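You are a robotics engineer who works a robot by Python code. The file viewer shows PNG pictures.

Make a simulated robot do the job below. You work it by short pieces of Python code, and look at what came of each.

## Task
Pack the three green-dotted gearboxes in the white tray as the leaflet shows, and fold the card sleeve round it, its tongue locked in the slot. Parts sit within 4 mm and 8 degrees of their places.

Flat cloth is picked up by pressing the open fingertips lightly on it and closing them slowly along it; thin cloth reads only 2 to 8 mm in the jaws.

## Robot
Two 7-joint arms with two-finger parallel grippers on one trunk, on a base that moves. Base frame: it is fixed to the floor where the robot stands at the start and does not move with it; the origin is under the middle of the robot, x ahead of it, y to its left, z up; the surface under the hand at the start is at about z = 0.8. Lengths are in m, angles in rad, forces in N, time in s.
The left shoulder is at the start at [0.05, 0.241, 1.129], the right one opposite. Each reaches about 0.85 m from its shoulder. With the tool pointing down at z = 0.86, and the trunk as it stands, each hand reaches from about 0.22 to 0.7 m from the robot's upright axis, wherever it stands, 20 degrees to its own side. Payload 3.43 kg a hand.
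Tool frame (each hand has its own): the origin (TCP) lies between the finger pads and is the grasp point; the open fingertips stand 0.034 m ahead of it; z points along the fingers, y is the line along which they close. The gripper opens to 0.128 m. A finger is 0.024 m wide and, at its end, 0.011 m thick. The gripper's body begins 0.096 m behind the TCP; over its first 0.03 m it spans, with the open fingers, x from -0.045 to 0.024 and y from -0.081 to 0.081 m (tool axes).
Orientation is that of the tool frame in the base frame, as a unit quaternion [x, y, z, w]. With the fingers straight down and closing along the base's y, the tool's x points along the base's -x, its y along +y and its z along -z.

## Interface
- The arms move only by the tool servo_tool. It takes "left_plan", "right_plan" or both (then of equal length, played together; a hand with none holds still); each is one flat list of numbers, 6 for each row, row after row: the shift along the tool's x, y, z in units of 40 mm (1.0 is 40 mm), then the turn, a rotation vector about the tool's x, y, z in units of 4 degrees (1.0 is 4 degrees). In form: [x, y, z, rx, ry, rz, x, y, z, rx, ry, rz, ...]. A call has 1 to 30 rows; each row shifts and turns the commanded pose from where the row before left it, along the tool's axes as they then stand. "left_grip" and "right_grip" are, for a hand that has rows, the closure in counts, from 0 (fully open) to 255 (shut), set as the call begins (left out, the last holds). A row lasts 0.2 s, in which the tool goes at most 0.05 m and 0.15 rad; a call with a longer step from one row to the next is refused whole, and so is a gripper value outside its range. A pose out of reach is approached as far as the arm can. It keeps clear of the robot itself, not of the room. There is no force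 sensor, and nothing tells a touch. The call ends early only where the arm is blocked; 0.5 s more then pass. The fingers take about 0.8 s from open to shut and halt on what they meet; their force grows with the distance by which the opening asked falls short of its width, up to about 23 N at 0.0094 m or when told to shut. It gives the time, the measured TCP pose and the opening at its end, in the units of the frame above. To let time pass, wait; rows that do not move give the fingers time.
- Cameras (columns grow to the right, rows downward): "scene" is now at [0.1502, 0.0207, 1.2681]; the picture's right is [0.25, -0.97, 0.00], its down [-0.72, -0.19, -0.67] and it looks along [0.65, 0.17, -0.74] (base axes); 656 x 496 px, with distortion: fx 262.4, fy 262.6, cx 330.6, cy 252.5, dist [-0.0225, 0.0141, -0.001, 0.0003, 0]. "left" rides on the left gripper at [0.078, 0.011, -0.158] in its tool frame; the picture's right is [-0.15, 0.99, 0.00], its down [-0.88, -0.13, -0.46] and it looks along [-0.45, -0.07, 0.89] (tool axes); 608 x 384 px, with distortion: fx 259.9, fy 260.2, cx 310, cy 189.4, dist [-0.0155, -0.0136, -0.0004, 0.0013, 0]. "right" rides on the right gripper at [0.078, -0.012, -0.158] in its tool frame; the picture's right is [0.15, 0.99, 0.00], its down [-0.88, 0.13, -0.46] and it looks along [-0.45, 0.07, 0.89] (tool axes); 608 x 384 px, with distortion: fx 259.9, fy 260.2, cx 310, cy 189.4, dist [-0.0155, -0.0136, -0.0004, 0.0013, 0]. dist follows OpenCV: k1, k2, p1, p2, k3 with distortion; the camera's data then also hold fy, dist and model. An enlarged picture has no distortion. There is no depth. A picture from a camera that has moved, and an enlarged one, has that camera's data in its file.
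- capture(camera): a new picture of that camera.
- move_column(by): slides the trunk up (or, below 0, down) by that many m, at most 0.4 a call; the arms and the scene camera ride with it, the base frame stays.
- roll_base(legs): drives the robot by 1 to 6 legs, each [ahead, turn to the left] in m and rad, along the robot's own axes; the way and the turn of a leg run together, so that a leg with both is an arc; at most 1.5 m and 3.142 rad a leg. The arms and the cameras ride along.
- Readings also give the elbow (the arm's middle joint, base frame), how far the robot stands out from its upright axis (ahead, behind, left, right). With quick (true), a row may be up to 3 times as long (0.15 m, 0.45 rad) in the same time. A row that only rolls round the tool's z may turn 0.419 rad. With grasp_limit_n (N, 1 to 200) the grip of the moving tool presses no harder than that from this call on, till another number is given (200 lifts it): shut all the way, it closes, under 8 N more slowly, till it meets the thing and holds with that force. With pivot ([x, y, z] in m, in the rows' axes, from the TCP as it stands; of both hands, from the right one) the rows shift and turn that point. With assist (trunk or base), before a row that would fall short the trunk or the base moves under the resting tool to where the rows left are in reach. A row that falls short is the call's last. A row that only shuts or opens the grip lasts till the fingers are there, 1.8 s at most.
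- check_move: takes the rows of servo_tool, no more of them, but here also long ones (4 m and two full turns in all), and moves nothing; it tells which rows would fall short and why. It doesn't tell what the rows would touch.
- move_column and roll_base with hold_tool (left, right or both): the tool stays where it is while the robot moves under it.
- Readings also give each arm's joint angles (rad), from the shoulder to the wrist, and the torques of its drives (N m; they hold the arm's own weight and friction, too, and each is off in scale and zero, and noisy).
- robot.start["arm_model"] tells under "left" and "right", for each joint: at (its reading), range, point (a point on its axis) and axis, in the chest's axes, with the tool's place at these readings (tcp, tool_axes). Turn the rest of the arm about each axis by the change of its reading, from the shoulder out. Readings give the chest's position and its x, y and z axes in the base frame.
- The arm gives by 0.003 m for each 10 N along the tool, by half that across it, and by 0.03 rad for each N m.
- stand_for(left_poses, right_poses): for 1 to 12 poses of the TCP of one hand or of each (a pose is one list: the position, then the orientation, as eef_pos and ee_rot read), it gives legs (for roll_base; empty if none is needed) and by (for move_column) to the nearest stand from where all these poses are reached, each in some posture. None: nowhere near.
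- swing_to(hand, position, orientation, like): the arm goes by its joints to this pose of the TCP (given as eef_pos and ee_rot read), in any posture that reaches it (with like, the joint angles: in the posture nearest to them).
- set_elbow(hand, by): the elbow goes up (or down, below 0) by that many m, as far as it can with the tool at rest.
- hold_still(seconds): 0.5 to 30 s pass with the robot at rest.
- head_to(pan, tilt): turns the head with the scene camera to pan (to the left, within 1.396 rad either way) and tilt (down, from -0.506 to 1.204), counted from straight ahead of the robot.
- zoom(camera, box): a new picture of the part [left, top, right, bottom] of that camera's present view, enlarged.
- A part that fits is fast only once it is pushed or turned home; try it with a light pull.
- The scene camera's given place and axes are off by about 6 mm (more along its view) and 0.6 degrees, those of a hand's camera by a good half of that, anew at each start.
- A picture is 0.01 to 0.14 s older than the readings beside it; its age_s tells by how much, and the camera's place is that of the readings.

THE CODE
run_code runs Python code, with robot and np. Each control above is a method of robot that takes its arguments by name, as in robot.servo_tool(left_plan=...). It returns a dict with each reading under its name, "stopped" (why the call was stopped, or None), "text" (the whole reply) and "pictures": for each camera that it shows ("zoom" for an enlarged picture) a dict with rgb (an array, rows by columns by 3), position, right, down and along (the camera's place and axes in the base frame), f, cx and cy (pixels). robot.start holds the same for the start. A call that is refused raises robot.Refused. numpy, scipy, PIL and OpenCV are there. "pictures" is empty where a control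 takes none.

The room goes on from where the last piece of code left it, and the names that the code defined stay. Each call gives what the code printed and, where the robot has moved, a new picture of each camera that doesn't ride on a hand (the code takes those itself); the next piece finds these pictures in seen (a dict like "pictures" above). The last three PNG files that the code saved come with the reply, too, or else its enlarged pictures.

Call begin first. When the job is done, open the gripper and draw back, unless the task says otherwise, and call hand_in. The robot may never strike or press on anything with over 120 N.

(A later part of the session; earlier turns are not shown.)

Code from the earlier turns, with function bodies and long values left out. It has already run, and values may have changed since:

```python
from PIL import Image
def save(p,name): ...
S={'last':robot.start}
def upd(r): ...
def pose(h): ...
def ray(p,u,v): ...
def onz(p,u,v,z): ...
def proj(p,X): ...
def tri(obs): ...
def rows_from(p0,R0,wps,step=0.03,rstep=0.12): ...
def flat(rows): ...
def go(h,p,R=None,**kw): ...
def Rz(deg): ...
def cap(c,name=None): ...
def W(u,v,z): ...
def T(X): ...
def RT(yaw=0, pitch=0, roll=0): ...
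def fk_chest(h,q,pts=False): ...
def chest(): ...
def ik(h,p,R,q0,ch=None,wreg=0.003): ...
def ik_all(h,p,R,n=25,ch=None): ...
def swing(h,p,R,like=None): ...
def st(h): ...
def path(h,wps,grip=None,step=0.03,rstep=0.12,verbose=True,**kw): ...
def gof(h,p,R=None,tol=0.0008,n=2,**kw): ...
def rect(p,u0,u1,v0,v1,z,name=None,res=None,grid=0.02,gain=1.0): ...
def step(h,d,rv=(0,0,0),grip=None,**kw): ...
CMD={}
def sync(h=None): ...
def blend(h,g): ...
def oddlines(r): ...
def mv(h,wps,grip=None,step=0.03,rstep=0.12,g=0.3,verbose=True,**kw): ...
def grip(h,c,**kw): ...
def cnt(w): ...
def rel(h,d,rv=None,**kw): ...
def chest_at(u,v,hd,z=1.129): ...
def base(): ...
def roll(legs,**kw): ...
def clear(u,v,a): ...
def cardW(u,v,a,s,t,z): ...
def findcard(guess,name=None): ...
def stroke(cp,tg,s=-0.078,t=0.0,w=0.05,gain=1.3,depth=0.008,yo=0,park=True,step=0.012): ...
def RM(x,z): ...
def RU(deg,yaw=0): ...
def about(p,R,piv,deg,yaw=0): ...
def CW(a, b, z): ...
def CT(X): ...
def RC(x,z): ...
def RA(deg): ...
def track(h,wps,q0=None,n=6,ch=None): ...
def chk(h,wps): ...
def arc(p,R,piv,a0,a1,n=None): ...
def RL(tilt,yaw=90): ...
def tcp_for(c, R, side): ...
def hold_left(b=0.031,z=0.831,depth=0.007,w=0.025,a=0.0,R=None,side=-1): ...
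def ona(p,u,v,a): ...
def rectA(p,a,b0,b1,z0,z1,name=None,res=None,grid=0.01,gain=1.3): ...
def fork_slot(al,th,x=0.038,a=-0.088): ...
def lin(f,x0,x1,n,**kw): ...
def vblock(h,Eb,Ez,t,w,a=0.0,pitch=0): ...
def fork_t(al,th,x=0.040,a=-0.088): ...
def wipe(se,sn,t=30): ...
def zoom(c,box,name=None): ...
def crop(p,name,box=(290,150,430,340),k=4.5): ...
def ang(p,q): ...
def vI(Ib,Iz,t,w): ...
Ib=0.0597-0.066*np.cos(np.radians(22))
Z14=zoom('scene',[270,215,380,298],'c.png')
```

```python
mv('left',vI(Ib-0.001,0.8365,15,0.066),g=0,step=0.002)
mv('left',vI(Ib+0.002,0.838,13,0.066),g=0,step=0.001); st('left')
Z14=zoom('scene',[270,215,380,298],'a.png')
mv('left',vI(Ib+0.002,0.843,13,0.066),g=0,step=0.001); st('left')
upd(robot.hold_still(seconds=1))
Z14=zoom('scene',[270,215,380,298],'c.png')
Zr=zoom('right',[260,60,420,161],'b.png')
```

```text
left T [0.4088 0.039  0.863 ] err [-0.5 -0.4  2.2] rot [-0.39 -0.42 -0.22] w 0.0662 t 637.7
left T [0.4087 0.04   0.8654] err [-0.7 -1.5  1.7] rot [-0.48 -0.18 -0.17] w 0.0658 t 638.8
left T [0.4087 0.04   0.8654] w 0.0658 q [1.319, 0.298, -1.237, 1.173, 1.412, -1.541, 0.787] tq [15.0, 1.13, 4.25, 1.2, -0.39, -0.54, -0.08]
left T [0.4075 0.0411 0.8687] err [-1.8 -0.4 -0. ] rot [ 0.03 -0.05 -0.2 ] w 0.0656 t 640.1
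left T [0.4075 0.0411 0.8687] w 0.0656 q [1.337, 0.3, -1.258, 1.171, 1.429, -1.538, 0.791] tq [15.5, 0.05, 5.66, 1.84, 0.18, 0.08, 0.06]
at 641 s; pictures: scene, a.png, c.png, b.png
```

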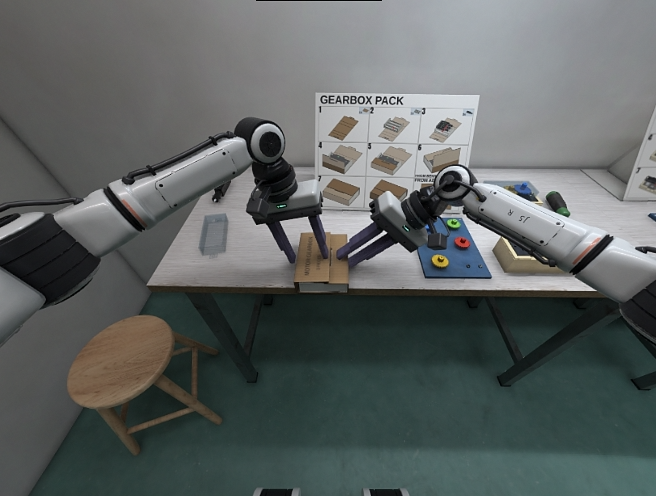

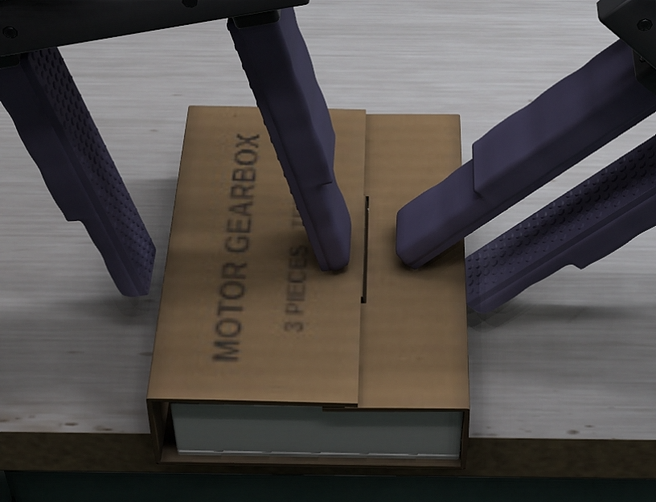

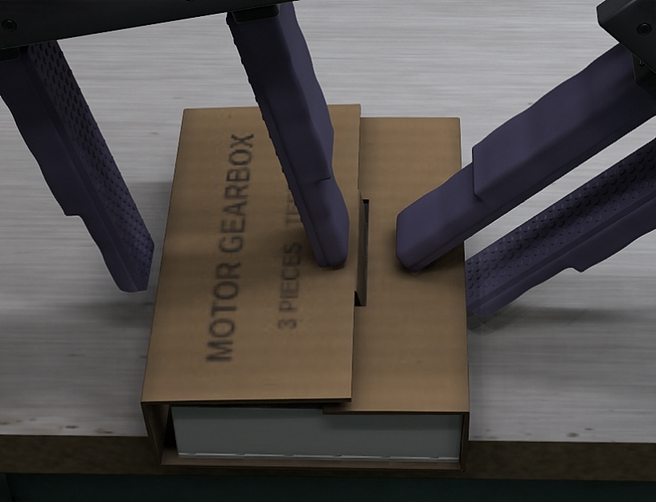

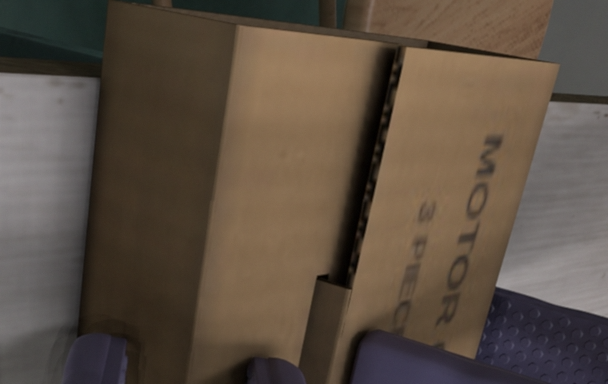

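```python
mv('left',vI(Ib+0.002,0.834,13,0.066),g=0,step=0.0015); st('left')
for i in range(4): upd(robot.hold_still(seconds=30))
Z14=zoom('scene',[270,215,380,298],'a.png')
mv('left',vI(Ib+0.002,0.8445,13,0.066),g=0,step=0.001); st('left')
upd(robot.hold_still(seconds=1))
Z14=zoom('scene',[270,215,380,298],'c.png')
Zr=zoom('right',[260,60,420,161],'b.png')
```

```text
left T [0.4095 0.0416 0.8648] err [0.1 0.1 5.1] rot [-0.7  -0.17 -0.53] w 0.0657 t 642.5
left T [0.4095 0.0416 0.8648] w 0.0657 q [1.323, 0.304, -1.255, 1.169, 1.428, -1.524, 0.78] tq [11.23, 1.05, 3.02, -0.11, -0.75, 0.26, -0.03]
left T [0.4083 0.0408 0.868 ] err [-1.  -0.7 -2.2] rot [ 0.03 -0.05 -0.2 ] w 0.0654 t 765.2
left T [0.4083 0.0408 0.868 ] w 0.0654 q [1.333, 0.298, -1.255, 1.171, 1.424, -1.539, 0.789] tq [16.41, -0.26, 5.4, 1.36, 0.14, 0.11, -0.03]
at 766 s; pictures: scene, a.png, c.png, b.png
```

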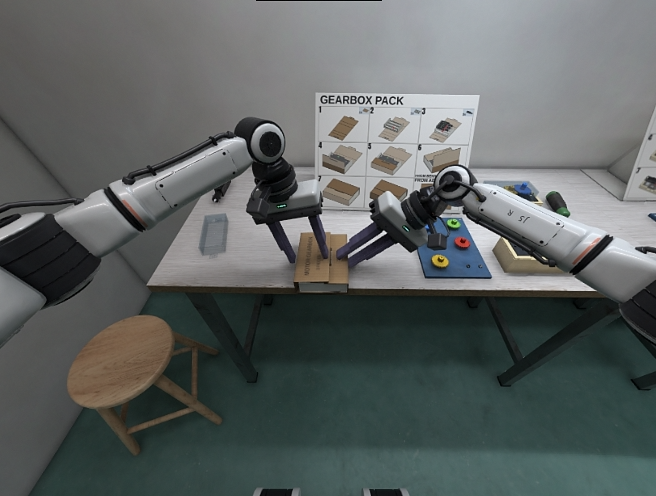

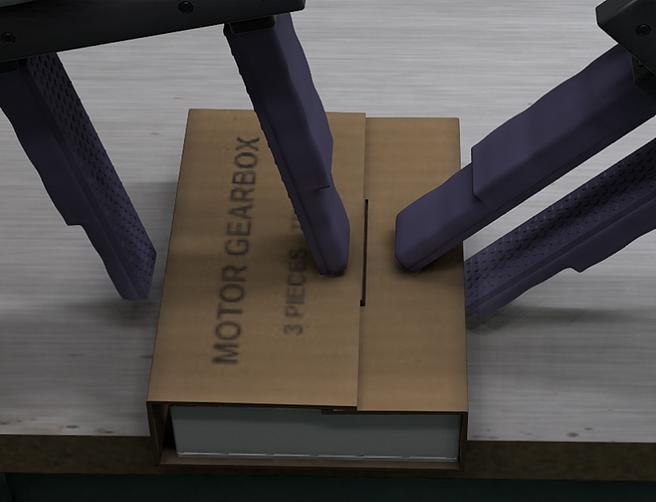

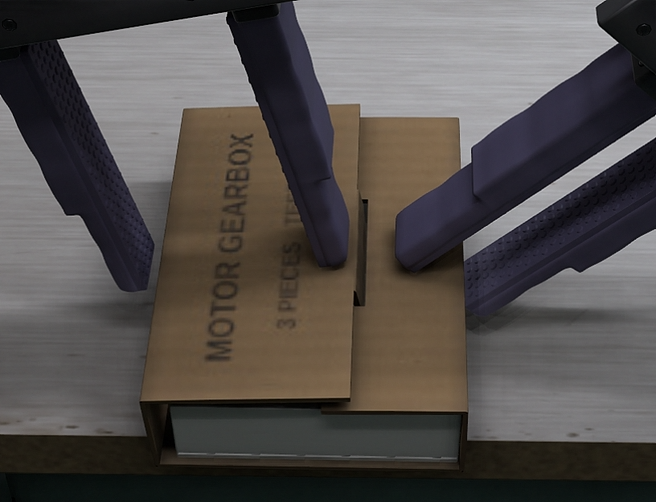

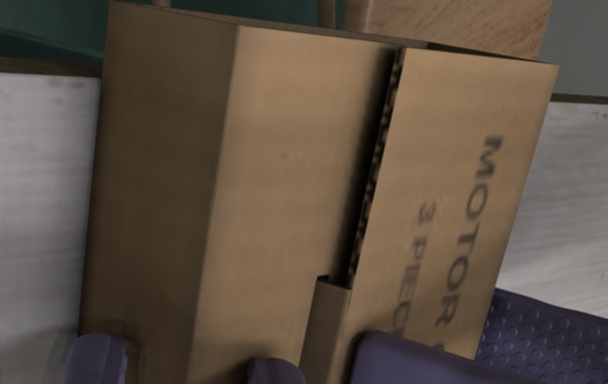

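```python
import inspect
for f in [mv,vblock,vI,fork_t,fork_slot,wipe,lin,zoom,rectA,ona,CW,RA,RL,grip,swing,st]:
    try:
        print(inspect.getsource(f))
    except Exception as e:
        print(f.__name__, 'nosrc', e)
print(st('left')); print(st('right'))
Z=zoom('scene',[270,215,380,298],'z1')
```

```text
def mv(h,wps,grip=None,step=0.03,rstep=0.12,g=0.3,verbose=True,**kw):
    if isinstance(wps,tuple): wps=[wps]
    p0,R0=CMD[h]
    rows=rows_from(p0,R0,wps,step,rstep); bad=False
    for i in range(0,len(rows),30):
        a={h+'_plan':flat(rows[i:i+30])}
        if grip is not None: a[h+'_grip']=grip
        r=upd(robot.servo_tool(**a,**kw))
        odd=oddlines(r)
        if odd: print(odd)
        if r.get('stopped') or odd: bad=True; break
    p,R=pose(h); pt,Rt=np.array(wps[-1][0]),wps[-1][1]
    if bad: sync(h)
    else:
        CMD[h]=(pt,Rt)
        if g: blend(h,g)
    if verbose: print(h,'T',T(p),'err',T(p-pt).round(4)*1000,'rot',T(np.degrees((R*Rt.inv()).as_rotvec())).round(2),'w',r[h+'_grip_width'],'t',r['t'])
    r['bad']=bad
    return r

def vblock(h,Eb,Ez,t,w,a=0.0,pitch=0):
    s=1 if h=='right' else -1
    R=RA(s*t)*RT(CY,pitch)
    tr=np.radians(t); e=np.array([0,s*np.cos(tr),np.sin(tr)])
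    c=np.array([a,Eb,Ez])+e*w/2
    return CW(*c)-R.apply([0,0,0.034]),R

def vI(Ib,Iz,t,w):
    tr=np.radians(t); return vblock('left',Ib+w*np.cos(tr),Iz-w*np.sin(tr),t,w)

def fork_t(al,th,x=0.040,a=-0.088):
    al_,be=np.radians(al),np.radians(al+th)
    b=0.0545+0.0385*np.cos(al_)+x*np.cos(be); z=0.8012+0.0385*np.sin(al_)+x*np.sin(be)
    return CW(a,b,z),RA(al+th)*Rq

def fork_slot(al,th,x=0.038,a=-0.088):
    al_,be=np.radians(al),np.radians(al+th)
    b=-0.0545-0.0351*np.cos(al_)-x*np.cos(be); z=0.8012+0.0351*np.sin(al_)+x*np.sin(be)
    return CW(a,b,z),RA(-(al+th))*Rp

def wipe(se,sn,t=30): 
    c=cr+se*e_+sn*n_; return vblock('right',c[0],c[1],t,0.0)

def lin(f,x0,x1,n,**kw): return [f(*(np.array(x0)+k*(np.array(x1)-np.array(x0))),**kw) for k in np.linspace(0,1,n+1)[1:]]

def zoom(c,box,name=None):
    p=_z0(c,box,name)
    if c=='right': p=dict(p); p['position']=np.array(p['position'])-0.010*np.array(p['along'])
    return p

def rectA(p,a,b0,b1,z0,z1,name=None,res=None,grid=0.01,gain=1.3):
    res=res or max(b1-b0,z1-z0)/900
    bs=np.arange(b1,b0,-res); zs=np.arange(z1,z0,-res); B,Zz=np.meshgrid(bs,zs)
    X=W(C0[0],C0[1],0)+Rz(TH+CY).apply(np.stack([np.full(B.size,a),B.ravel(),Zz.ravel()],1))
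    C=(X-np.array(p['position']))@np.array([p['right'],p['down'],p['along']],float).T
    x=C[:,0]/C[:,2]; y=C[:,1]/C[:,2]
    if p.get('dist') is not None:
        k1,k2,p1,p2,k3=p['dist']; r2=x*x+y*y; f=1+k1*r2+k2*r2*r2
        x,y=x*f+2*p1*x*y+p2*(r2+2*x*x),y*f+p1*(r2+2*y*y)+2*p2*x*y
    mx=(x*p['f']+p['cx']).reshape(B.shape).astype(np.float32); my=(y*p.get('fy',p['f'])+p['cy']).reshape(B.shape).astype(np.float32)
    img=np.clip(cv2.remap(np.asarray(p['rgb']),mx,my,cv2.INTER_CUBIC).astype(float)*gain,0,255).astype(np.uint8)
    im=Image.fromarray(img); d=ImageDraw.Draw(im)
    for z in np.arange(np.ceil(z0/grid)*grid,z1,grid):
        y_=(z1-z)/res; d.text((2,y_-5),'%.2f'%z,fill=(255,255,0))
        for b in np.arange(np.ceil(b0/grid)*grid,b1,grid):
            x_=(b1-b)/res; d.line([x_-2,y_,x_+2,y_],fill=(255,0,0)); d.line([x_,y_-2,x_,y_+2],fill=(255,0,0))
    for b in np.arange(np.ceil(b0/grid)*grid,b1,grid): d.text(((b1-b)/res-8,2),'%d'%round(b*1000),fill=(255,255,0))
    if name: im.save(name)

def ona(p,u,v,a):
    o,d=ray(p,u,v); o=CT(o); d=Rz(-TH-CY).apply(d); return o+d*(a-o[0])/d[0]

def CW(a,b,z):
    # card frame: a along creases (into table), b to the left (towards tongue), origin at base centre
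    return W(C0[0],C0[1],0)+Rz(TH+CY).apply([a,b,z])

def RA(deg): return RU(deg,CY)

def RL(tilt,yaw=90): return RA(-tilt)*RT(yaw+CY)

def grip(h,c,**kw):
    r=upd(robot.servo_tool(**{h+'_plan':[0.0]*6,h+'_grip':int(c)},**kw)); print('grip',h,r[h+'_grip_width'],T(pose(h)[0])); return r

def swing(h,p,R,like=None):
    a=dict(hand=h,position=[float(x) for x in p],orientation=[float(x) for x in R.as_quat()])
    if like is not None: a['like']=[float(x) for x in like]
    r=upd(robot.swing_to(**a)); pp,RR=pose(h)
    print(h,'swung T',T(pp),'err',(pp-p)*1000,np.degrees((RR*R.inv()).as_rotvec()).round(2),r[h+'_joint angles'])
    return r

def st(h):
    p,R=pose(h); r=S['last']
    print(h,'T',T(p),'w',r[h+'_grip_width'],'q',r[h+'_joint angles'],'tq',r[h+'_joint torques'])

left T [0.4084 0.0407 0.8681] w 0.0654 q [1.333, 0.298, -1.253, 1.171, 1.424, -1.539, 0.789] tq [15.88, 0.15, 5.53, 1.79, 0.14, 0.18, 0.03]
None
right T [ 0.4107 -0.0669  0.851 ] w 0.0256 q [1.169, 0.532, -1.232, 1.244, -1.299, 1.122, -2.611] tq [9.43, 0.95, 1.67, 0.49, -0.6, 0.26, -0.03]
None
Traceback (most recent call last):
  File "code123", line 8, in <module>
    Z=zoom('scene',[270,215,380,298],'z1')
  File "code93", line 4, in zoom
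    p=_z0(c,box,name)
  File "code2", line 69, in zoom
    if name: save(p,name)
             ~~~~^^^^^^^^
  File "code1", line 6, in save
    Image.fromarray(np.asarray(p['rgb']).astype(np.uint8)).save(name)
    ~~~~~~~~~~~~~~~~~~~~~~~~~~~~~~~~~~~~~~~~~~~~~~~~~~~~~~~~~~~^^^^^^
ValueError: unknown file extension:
at 766 s; pictures: 840_zoom.png
```

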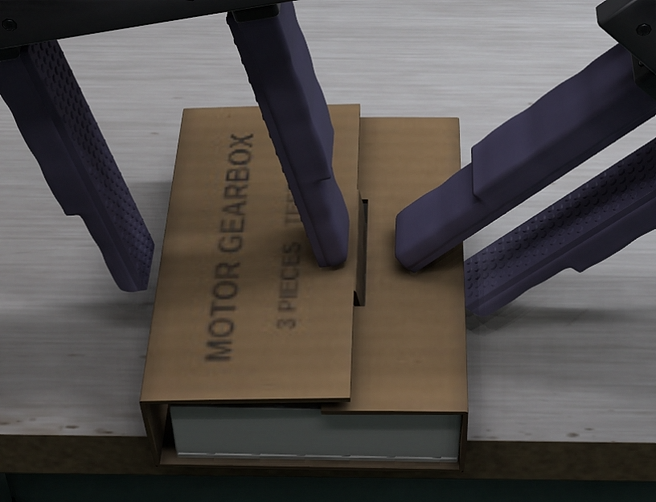

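```python
p=robot.capture(camera='scene')['pictures']['scene']
save(p,'s.png')
```

```text
at 766 s; pictures: s.png
```

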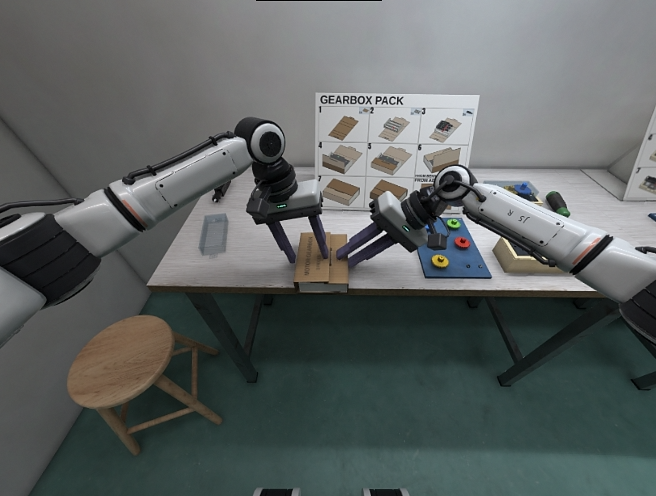

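```python
Z1=zoom('scene',[315,135,425,215],'z1.png')
Z2=zoom('scene',[370,100,480,183],'z2.png')
Z3=zoom('scene',[318,170,378,215],'z3.png')
import os
print(sorted(os.listdir('.'))[:400])
```

```text
['.link', '.mark', '.new', '.shown', 'a.png', 'b.png', 'c.png', 'now.json', 'pics', 'printed.txt', 's.png', 'z1.png', 'z2.png', 'z3.png']
at 766 s; pictures: z1.png, z2.png, z3.png
```

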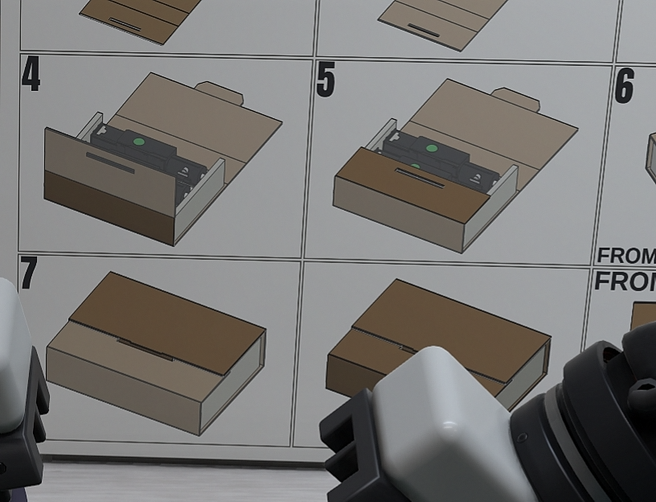

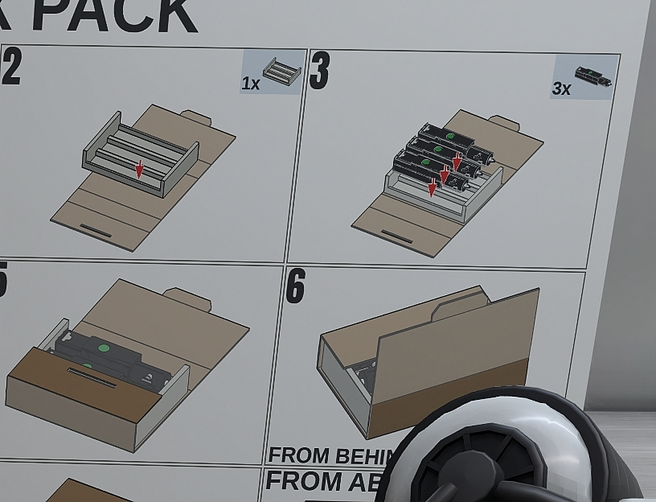

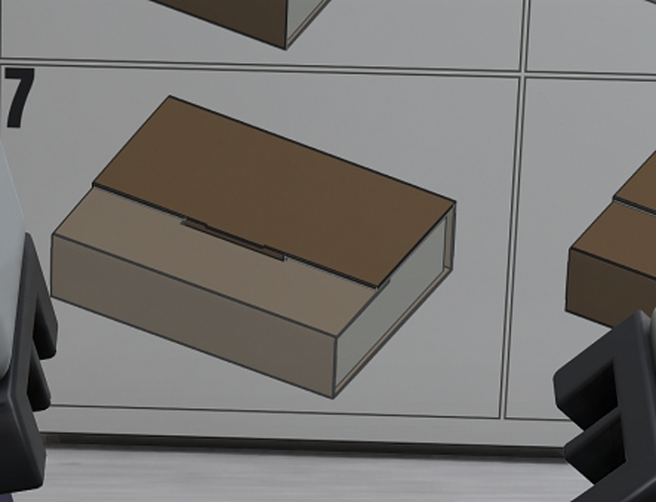

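```python
def tipI(h='left'):
    p,R=pose(h); w=S['last'][h+'_grip_width']
    a=CT(p+R.apply([0,w/2,0.034])); b=CT(p+R.apply([0,-w/2,0.034]))
    return a,b
print(tipI('left'),tipI('right'))
print(CT(CMD['left'][0]),CT(pose('left')[0]),CT(CMD['right'][0]),CT(pose('right')[0]))
ims=[]
def prof():
    Z=zoom('scene',[270,215,380,298]); return Z
Z=prof(); ims.append(np.asarray(Z['rgb'])[370:480,120:490])
for Iz in [0.8415,0.8385,0.835,0.830]:
    r=mv('left',vI(0.0005,Iz,13,0.066),g=0,verbose=False)
    print(Iz,tipI('left'),r['left_joint torques'])
    Z=prof(); ims.append(np.asarray(Z['rgb'])[370:480,120:490])
im=np.clip(np.vstack(ims).astype(float)*1.6,0,255).astype(np.uint8)
Image.fromarray(im).resize((740,1100),Image.BICUBIC).save('a.png')
save(Z,'b.png')
```

```text
(array([-0.0007,  0.0637,  0.8276]), array([-0.001 , -0.    ,  0.8424])) (array([ 0.0036, -0.0353,  0.8353]), array([ 0.0036, -0.0538,  0.8176]))
[-0.      0.0403  0.8702] [-0.0009  0.0395  0.8681] [ 0.     -0.0668  0.8427] [ 0.0036 -0.0681  0.851 ]
0.8415 (array([-0.0009,  0.0652,  0.8264]), array([-0.0013,  0.0013,  0.8414])) [14.91, 1.15, 5.12, 1.23, -0.13, -0.03, -0.01]
0.8385 (array([0.0001, 0.0637, 0.8238]), array([-0.0002, -0.0004,  0.8388])) [14.33, 1.19, 4.67, 1.51, -0.21, -0.2, -0.02]
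0.835 (array([0.    , 0.0635, 0.8233]), array([-0.0003, -0.0005,  0.8386])) [11.92, 0.95, 3.08, 0.17, -0.67, 0.07, -0.05]
0.83 (array([0.0005, 0.0641, 0.8205]), array([-0.    ,  0.0002,  0.8365])) [8.12, 0.49, 0.85, -0.41, -1.19, 0.16, -0.01]
at 768 s; pictures: scene, a.png, b.png
```

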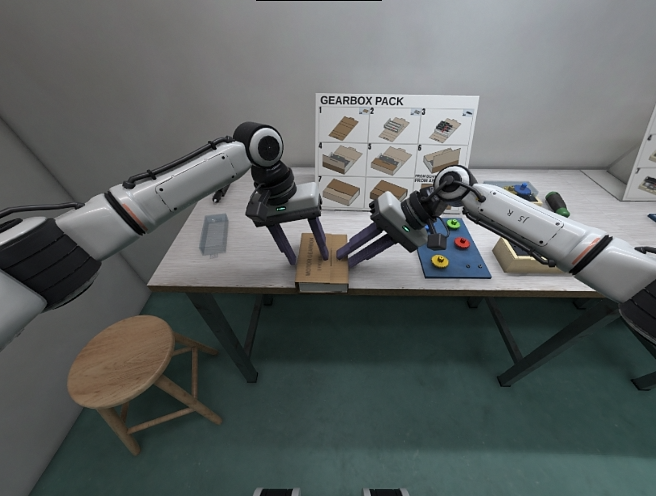

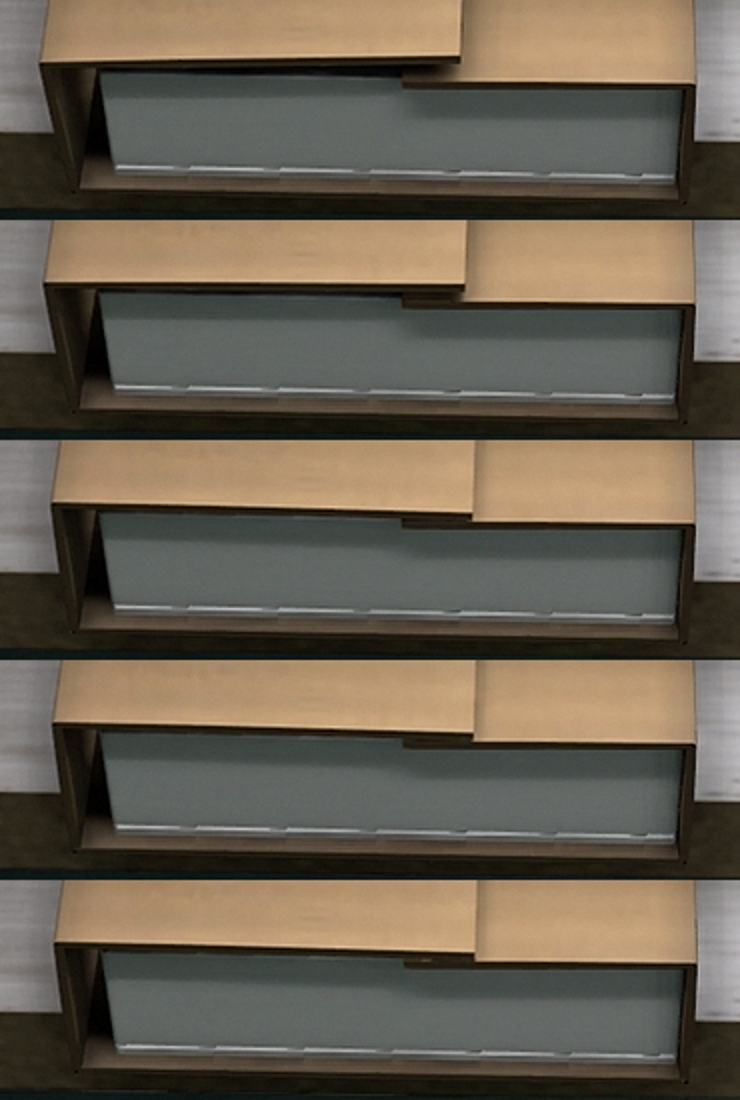

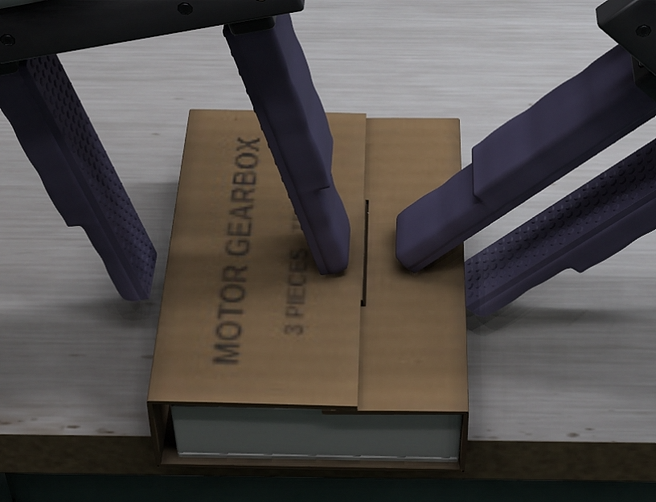

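```python
print(CT(np.array(Z['position'])))
pr=cap('right') if False else robot.capture(camera='right')['pictures']['right']
pl=robot.capture(camera='left')['pictures']['left']
print(CT(np.array(pr['position'])),CT(np.array(pl['position'])))
save(pr,'a.png'); save(pl,'b.png')
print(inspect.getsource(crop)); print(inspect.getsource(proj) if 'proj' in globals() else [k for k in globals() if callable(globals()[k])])
```

```text
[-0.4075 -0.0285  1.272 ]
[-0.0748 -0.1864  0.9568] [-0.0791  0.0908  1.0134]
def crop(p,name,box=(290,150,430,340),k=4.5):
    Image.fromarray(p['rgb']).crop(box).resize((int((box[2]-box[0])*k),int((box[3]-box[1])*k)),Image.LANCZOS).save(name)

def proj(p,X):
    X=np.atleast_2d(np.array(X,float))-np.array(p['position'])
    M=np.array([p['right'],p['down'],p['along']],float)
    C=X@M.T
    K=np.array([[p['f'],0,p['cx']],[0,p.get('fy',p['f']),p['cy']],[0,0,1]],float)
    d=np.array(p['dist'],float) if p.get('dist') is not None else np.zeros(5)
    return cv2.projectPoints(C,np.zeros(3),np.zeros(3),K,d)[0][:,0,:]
at 768 s; pictures: a.png, b.png
```

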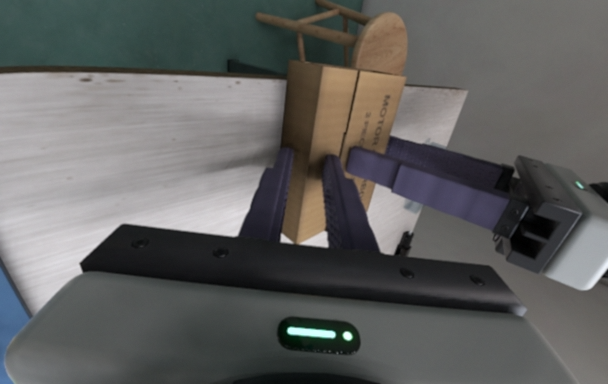

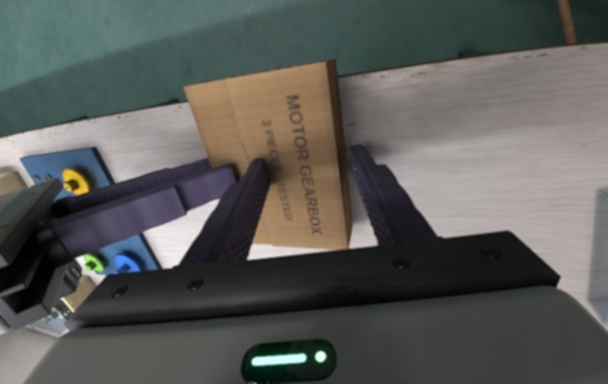

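```python
def slotviews():
    Z=zoom('scene',[270,215,380,298]); A=np.asarray(Z['rgb'])[180:430,300:420]
    Zr=zoom('right',[300,55,401,167]); B=np.asarray(Zr['rgb'])
    A=np.clip(A.astype(float)*1.8,0,255).astype(np.uint8)
    A=np.asarray(Image.fromarray(A).resize((240,500),Image.BICUBIC))
    B=np.asarray(Image.fromarray(B.astype(np.uint8)).resize((int(500*B.shape[1]/B.shape[0]),500),Image.BICUBIC))
    return np.hstack([A,B]),Z,Zr
out=[]
for Iz in [0.838,0.842,0.8455,0.8485]:
    r=mv('left',vI(0.0005,Iz,13,0.066),g=0,verbose=False)
    print(Iz,tipI('left')[1],r['left_joint torques'])
    im,Z,Zr=slotviews(); out.append(im)
Image.fromarray(np.vstack(out[:2])).save('a.png'); Image.fromarray(np.vstack(out[2:])).save('b.png')
```

```text
0.838 [ 0.0006 -0.0001  0.8381] [15.17, 1.11, 4.04, 0.66, -0.61, -0.38, 0.04]
0.842 [-0.0003  0.0025  0.8406] [16.54, -0.55, 5.22, 1.69, 0.11, 0.15, 0.07]
0.8455 [-0.0008  0.0012  0.8457] [16.14, -0.77, 5.56, 1.13, 0.23, 0.07, 0.06]
0.8485 [-0.0013  0.0016  0.846 ] [16.15, 0.3, 5.52, 1.86, 0.26, 0.06, -0.02]
at 770 s; pictures: scene, a.png, b.png
```

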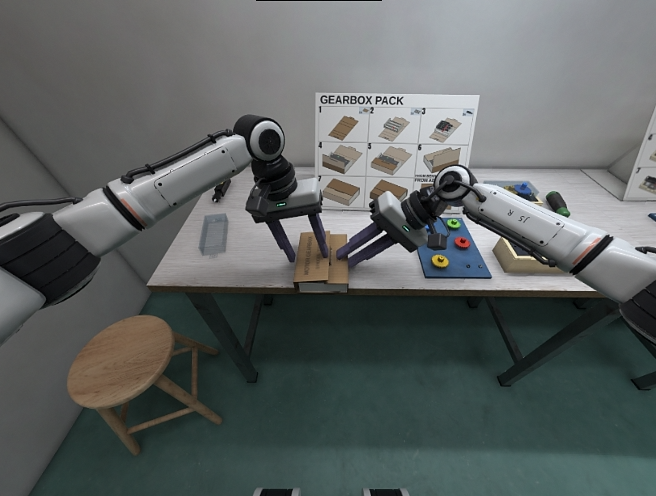

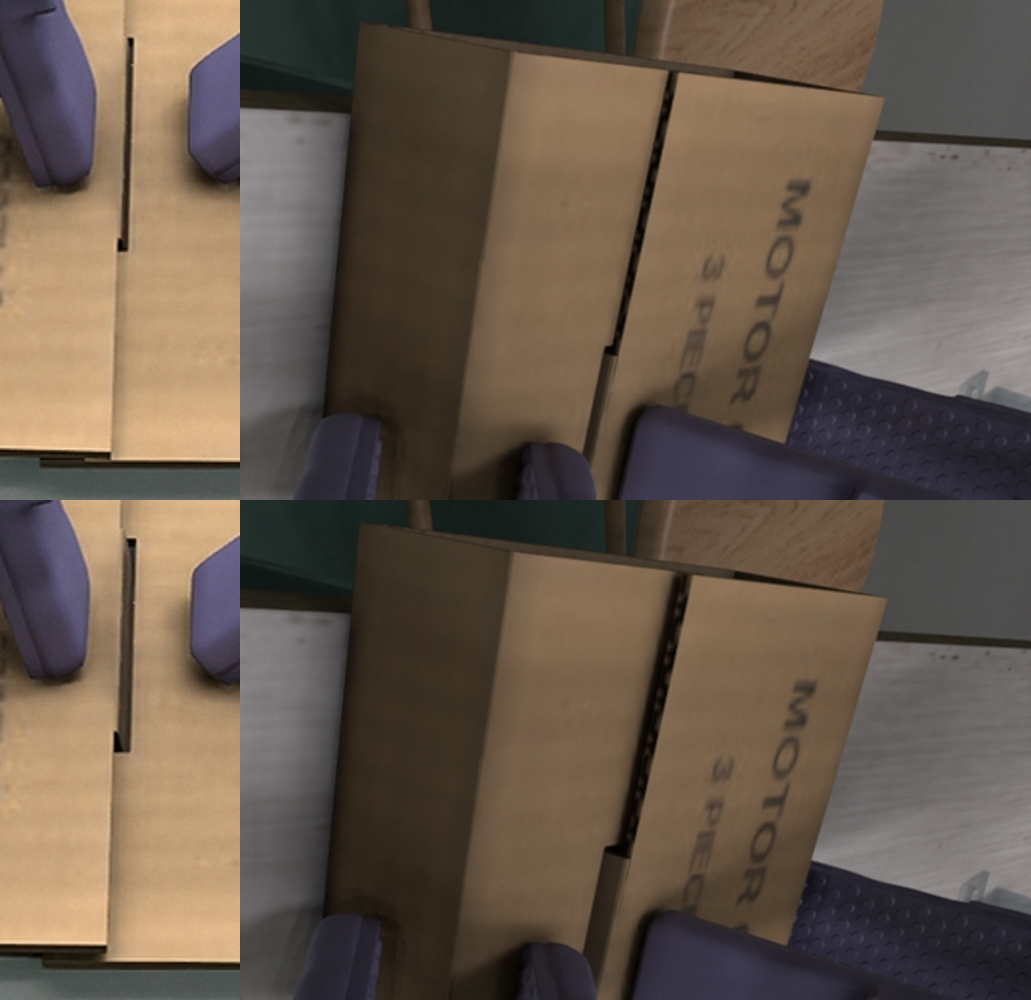

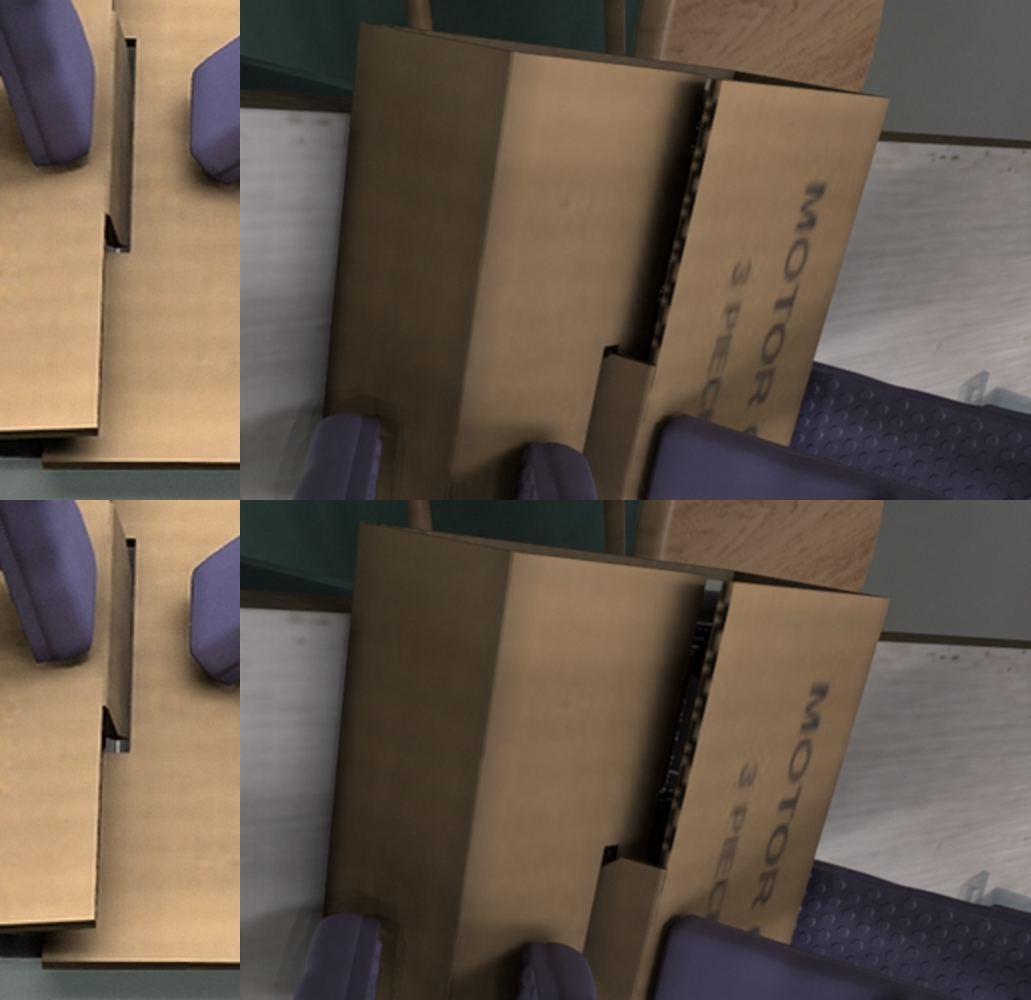

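```python
out=[]
for Ib,Iz in [(0.0005,0.834),(-0.003,0.834),(-0.007,0.834),(-0.010,0.834)]:
    r=mv('left',vI(Ib,Iz,13,0.066),g=0,verbose=False,step=0.004)
    print(Ib,Iz,tipI('left'),r['left_joint torques'])
    im,Z,Zr=slotviews(); out.append(im)
Image.fromarray(np.vstack(out[:2])).save('a.png'); Image.fromarray(np.vstack(out[2:])).save('b.png'); save(Z,'c.png')
```

```text
0.0005 0.834 (array([-0.0007,  0.0643,  0.8234]), array([-0.0011,  0.0003,  0.8389])) [10.58, -0.24, 2.66, 1.13, -0.35, -0.02, 0.09]
-0.003 0.834 (array([-0.0006,  0.0636,  0.8234]), array([-0.001 ,  0.0001,  0.8387])) [11.58, -2.57, 2.94, 0.83, -0.06, 1.06, 0.09]
-0.007 0.834 (array([0.0011, 0.0595, 0.8232]), array([ 0.0009, -0.0029,  0.838 ])) [10.46, -3.31, 2.9, 2.09, 0.31, 1.06, 0.12]
-0.01 0.834 (array([-0.    ,  0.0583,  0.8235]), array([-0.0001, -0.0055,  0.8383])) [10.86, -5.35, 3.26, 2.33, 0.93, 1.57, 0.02]
at 773 s; pictures: scene, a.png, b.png, c.png
```

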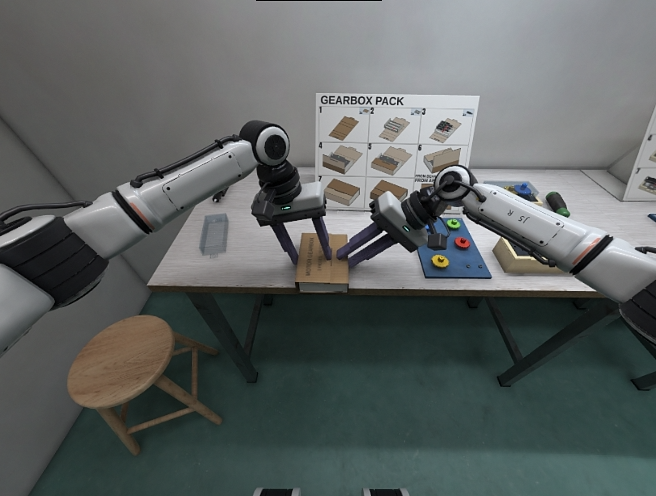

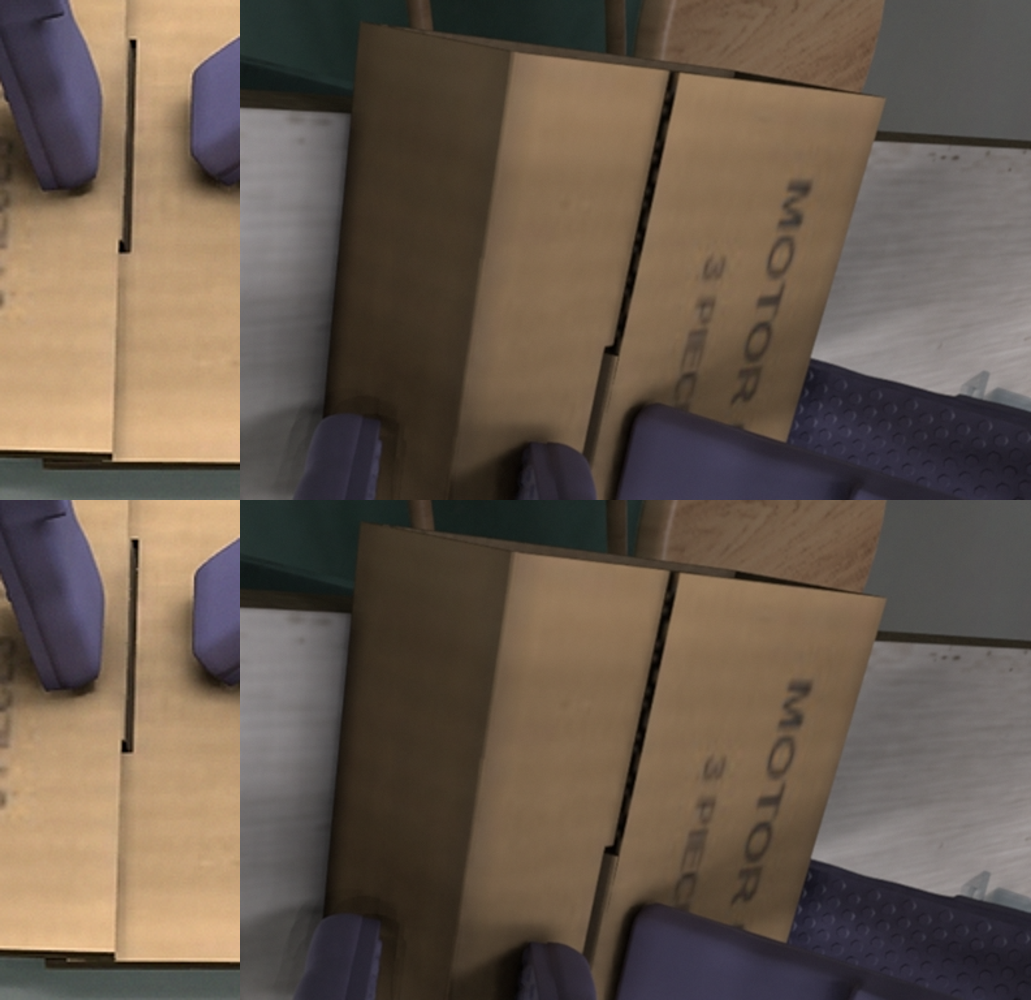

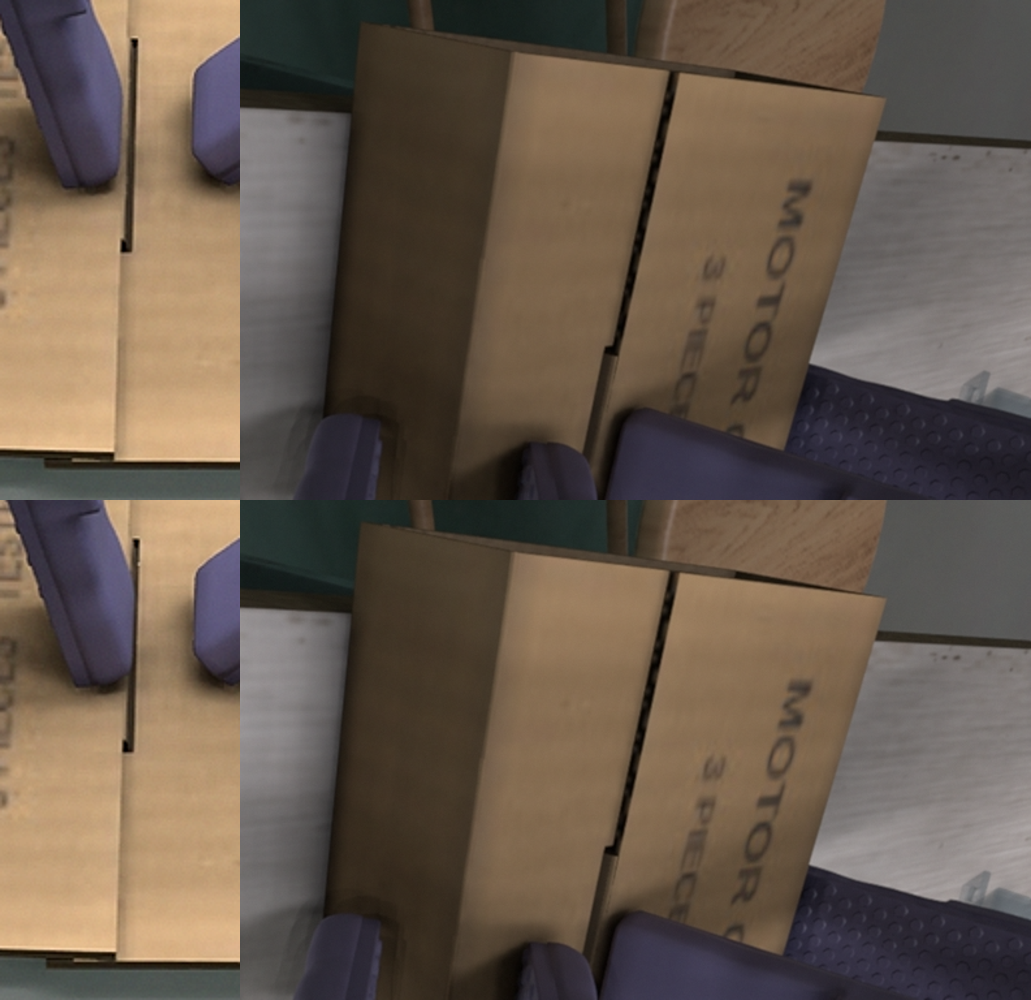

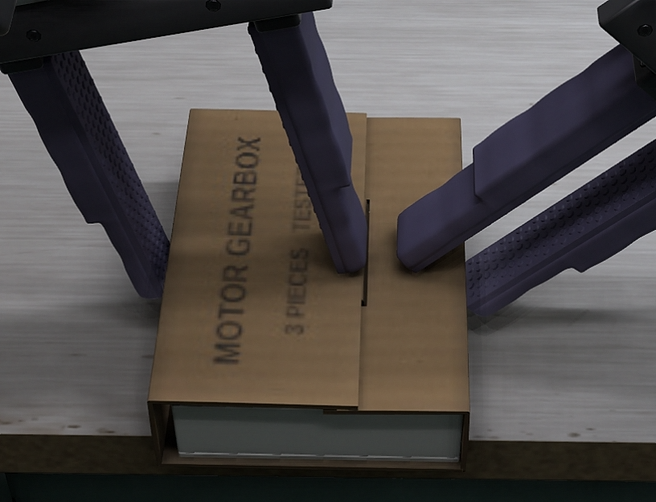

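```python
r=mv('left',vI(-0.005,0.834,13,0.066),g=0,verbose=False,step=0.004)
ims=[]
def strip(Z): return np.asarray(Z['rgb'])[360:480,110:510]
for Eb,Ez in [(-0.054,0.818),(-0.058,0.824),(-0.066,0.832),(-0.09,0.86)]:
    r=mv('right',vblock('right',Eb,Ez,43,0.023),g=0,verbose=False,step=0.006)
    print(tipI('right'))
    Z=prof(); ims.append(strip(Z))
def stack(ims,name,k=2,gain=1.6):
    im=np.clip(np.vstack(ims).astype(float)*gain,0,255).astype(np.uint8)
    Image.fromarray(im).resize((int(im.shape[1]*k),int(im.shape[0]*k)),Image.BICUBIC).save(name)
stack(ims,'a.png'); save(Z,'b.png')
```

```text
(array([ 0.001 , -0.0369,  0.8366]), array([ 0.0011, -0.0543,  0.8203]))
(array([ 0.0012, -0.041 ,  0.8384]), array([ 0.0012, -0.058 ,  0.8225]))
(array([-0.    , -0.049 ,  0.8459]), array([ 0.0001, -0.066 ,  0.83  ]))
(array([ 0.0008, -0.0758,  0.8745]), array([ 0.0009, -0.0928,  0.8586]))
at 778 s; pictures: scene, a.png, b.png
```

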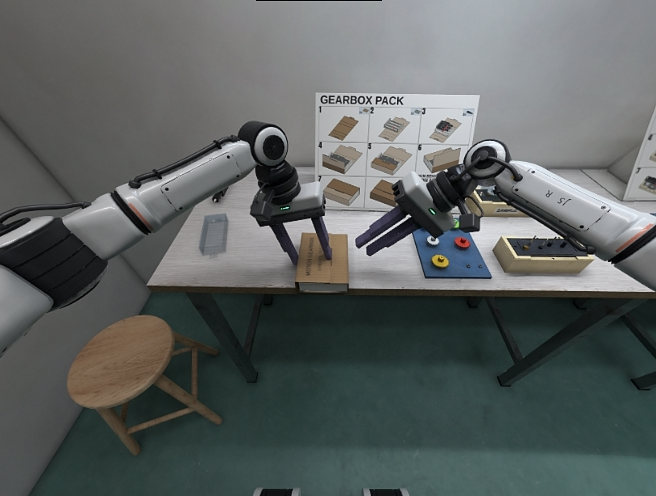

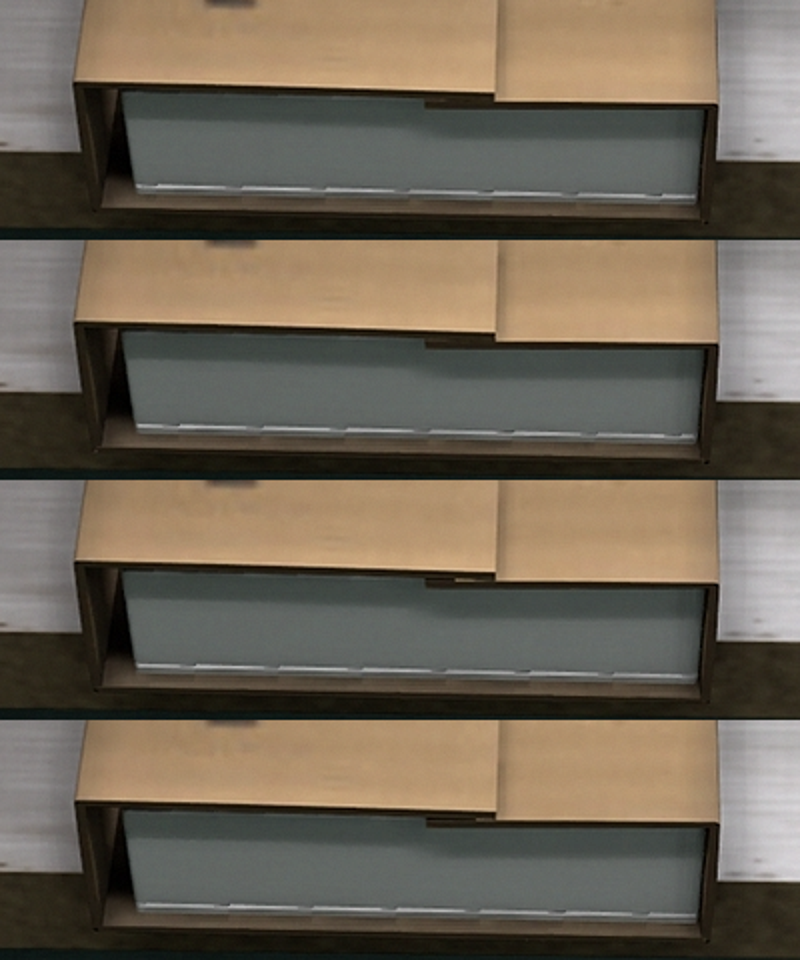

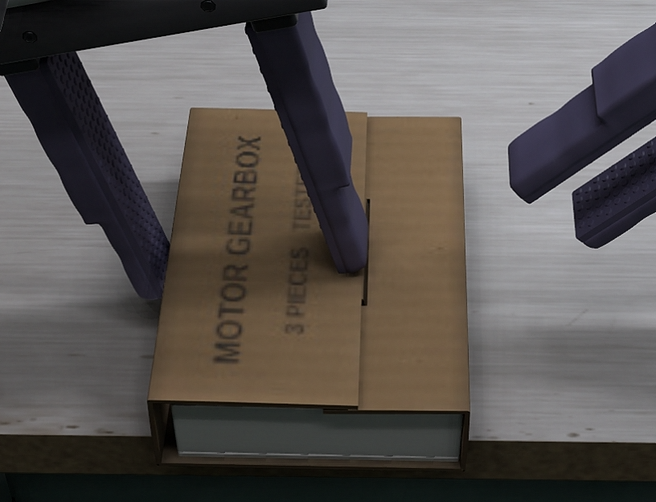

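```python
ims=[]
for Iz in [0.839,0.842,0.845,0.848,0.851]:
    r=mv('left',vI(-0.005,Iz,13,0.066),g=0,verbose=False,step=0.004)
    print(Iz,tipI('left')[1])
    Z=prof(); ims.append(np.asarray(Z['rgb'])[370:480,110:510])
stack(ims,'a.png'); save(Z,'b.png')
```

```text
0.839 [ 0.0008 -0.0054  0.838 ]
0.842 [ 0.0012 -0.0061  0.8404]
0.845 [-0.0001 -0.0055  0.8447]
0.848 [-0.     -0.0075  0.8469]
0.851 [ 0.0004 -0.0061  0.8504]
at 782 s; pictures: scene, a.png, b.png
```

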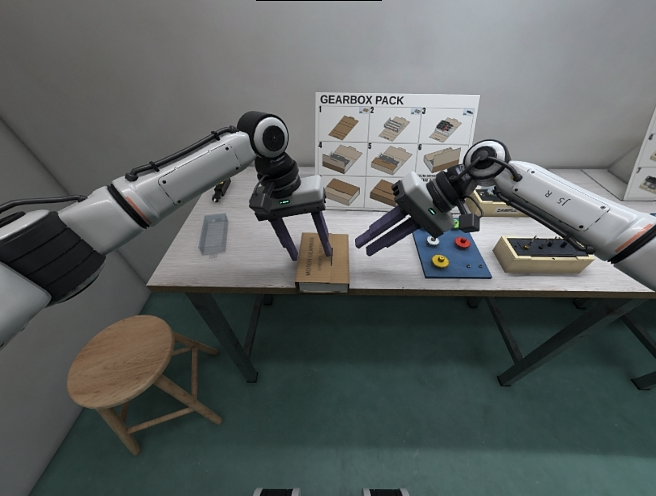

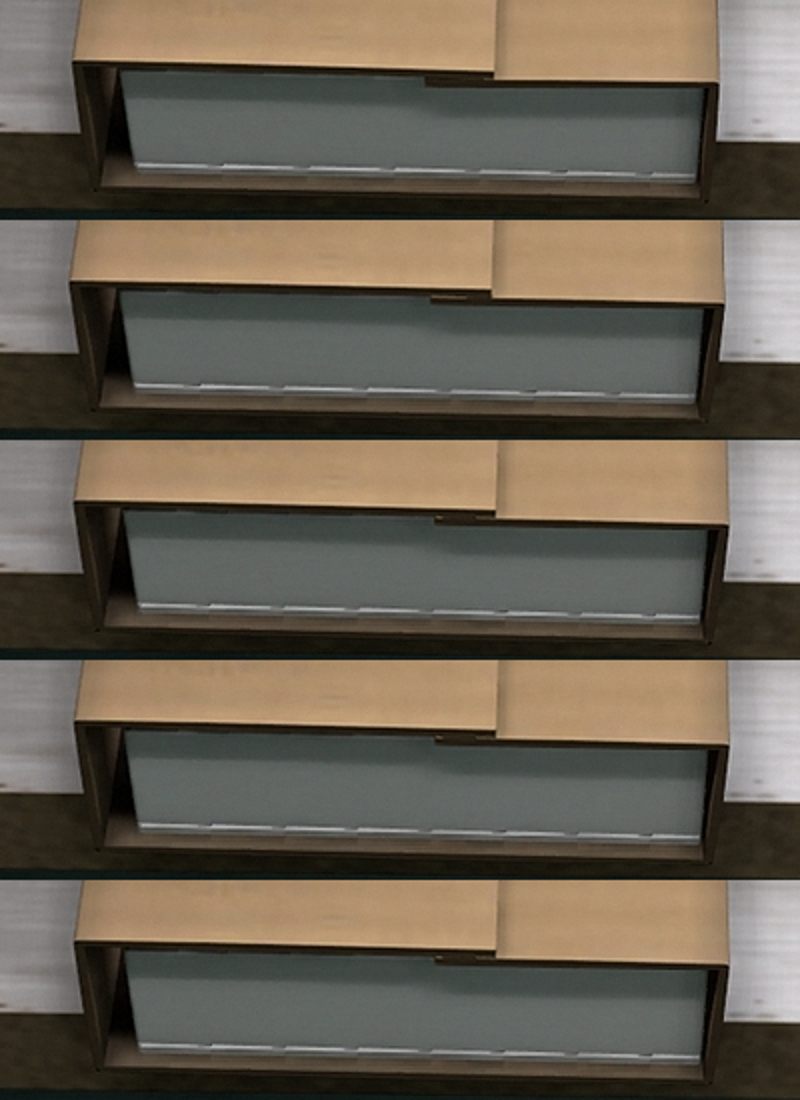

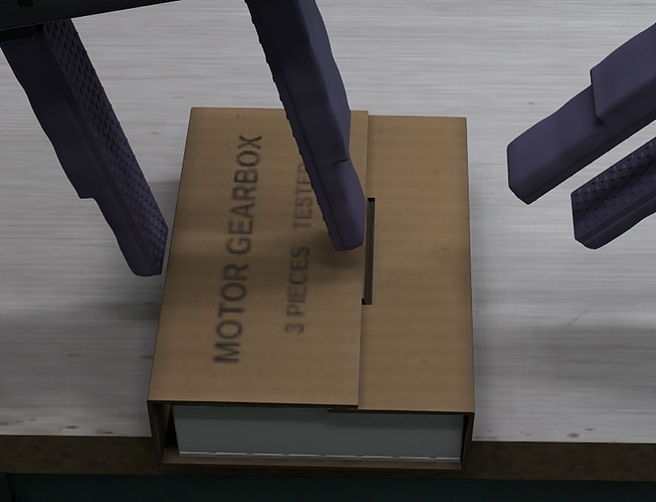

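```python
r=mv('left',vI(-0.003,0.875,13,0.066),g=0,verbose=False,step=0.01)
ims=[]; Zs=[]
for k in range(4):
    Z=prof(); Zs.append(Z); ims.append(np.asarray(Z['rgb'])[370:480,110:510])
    if k<3: upd(robot.hold_still(seconds=30))
stack(ims,'a.png'); save(Z,'b.png')
```

```text
at 873 s; pictures: scene, a.png, b.png
```

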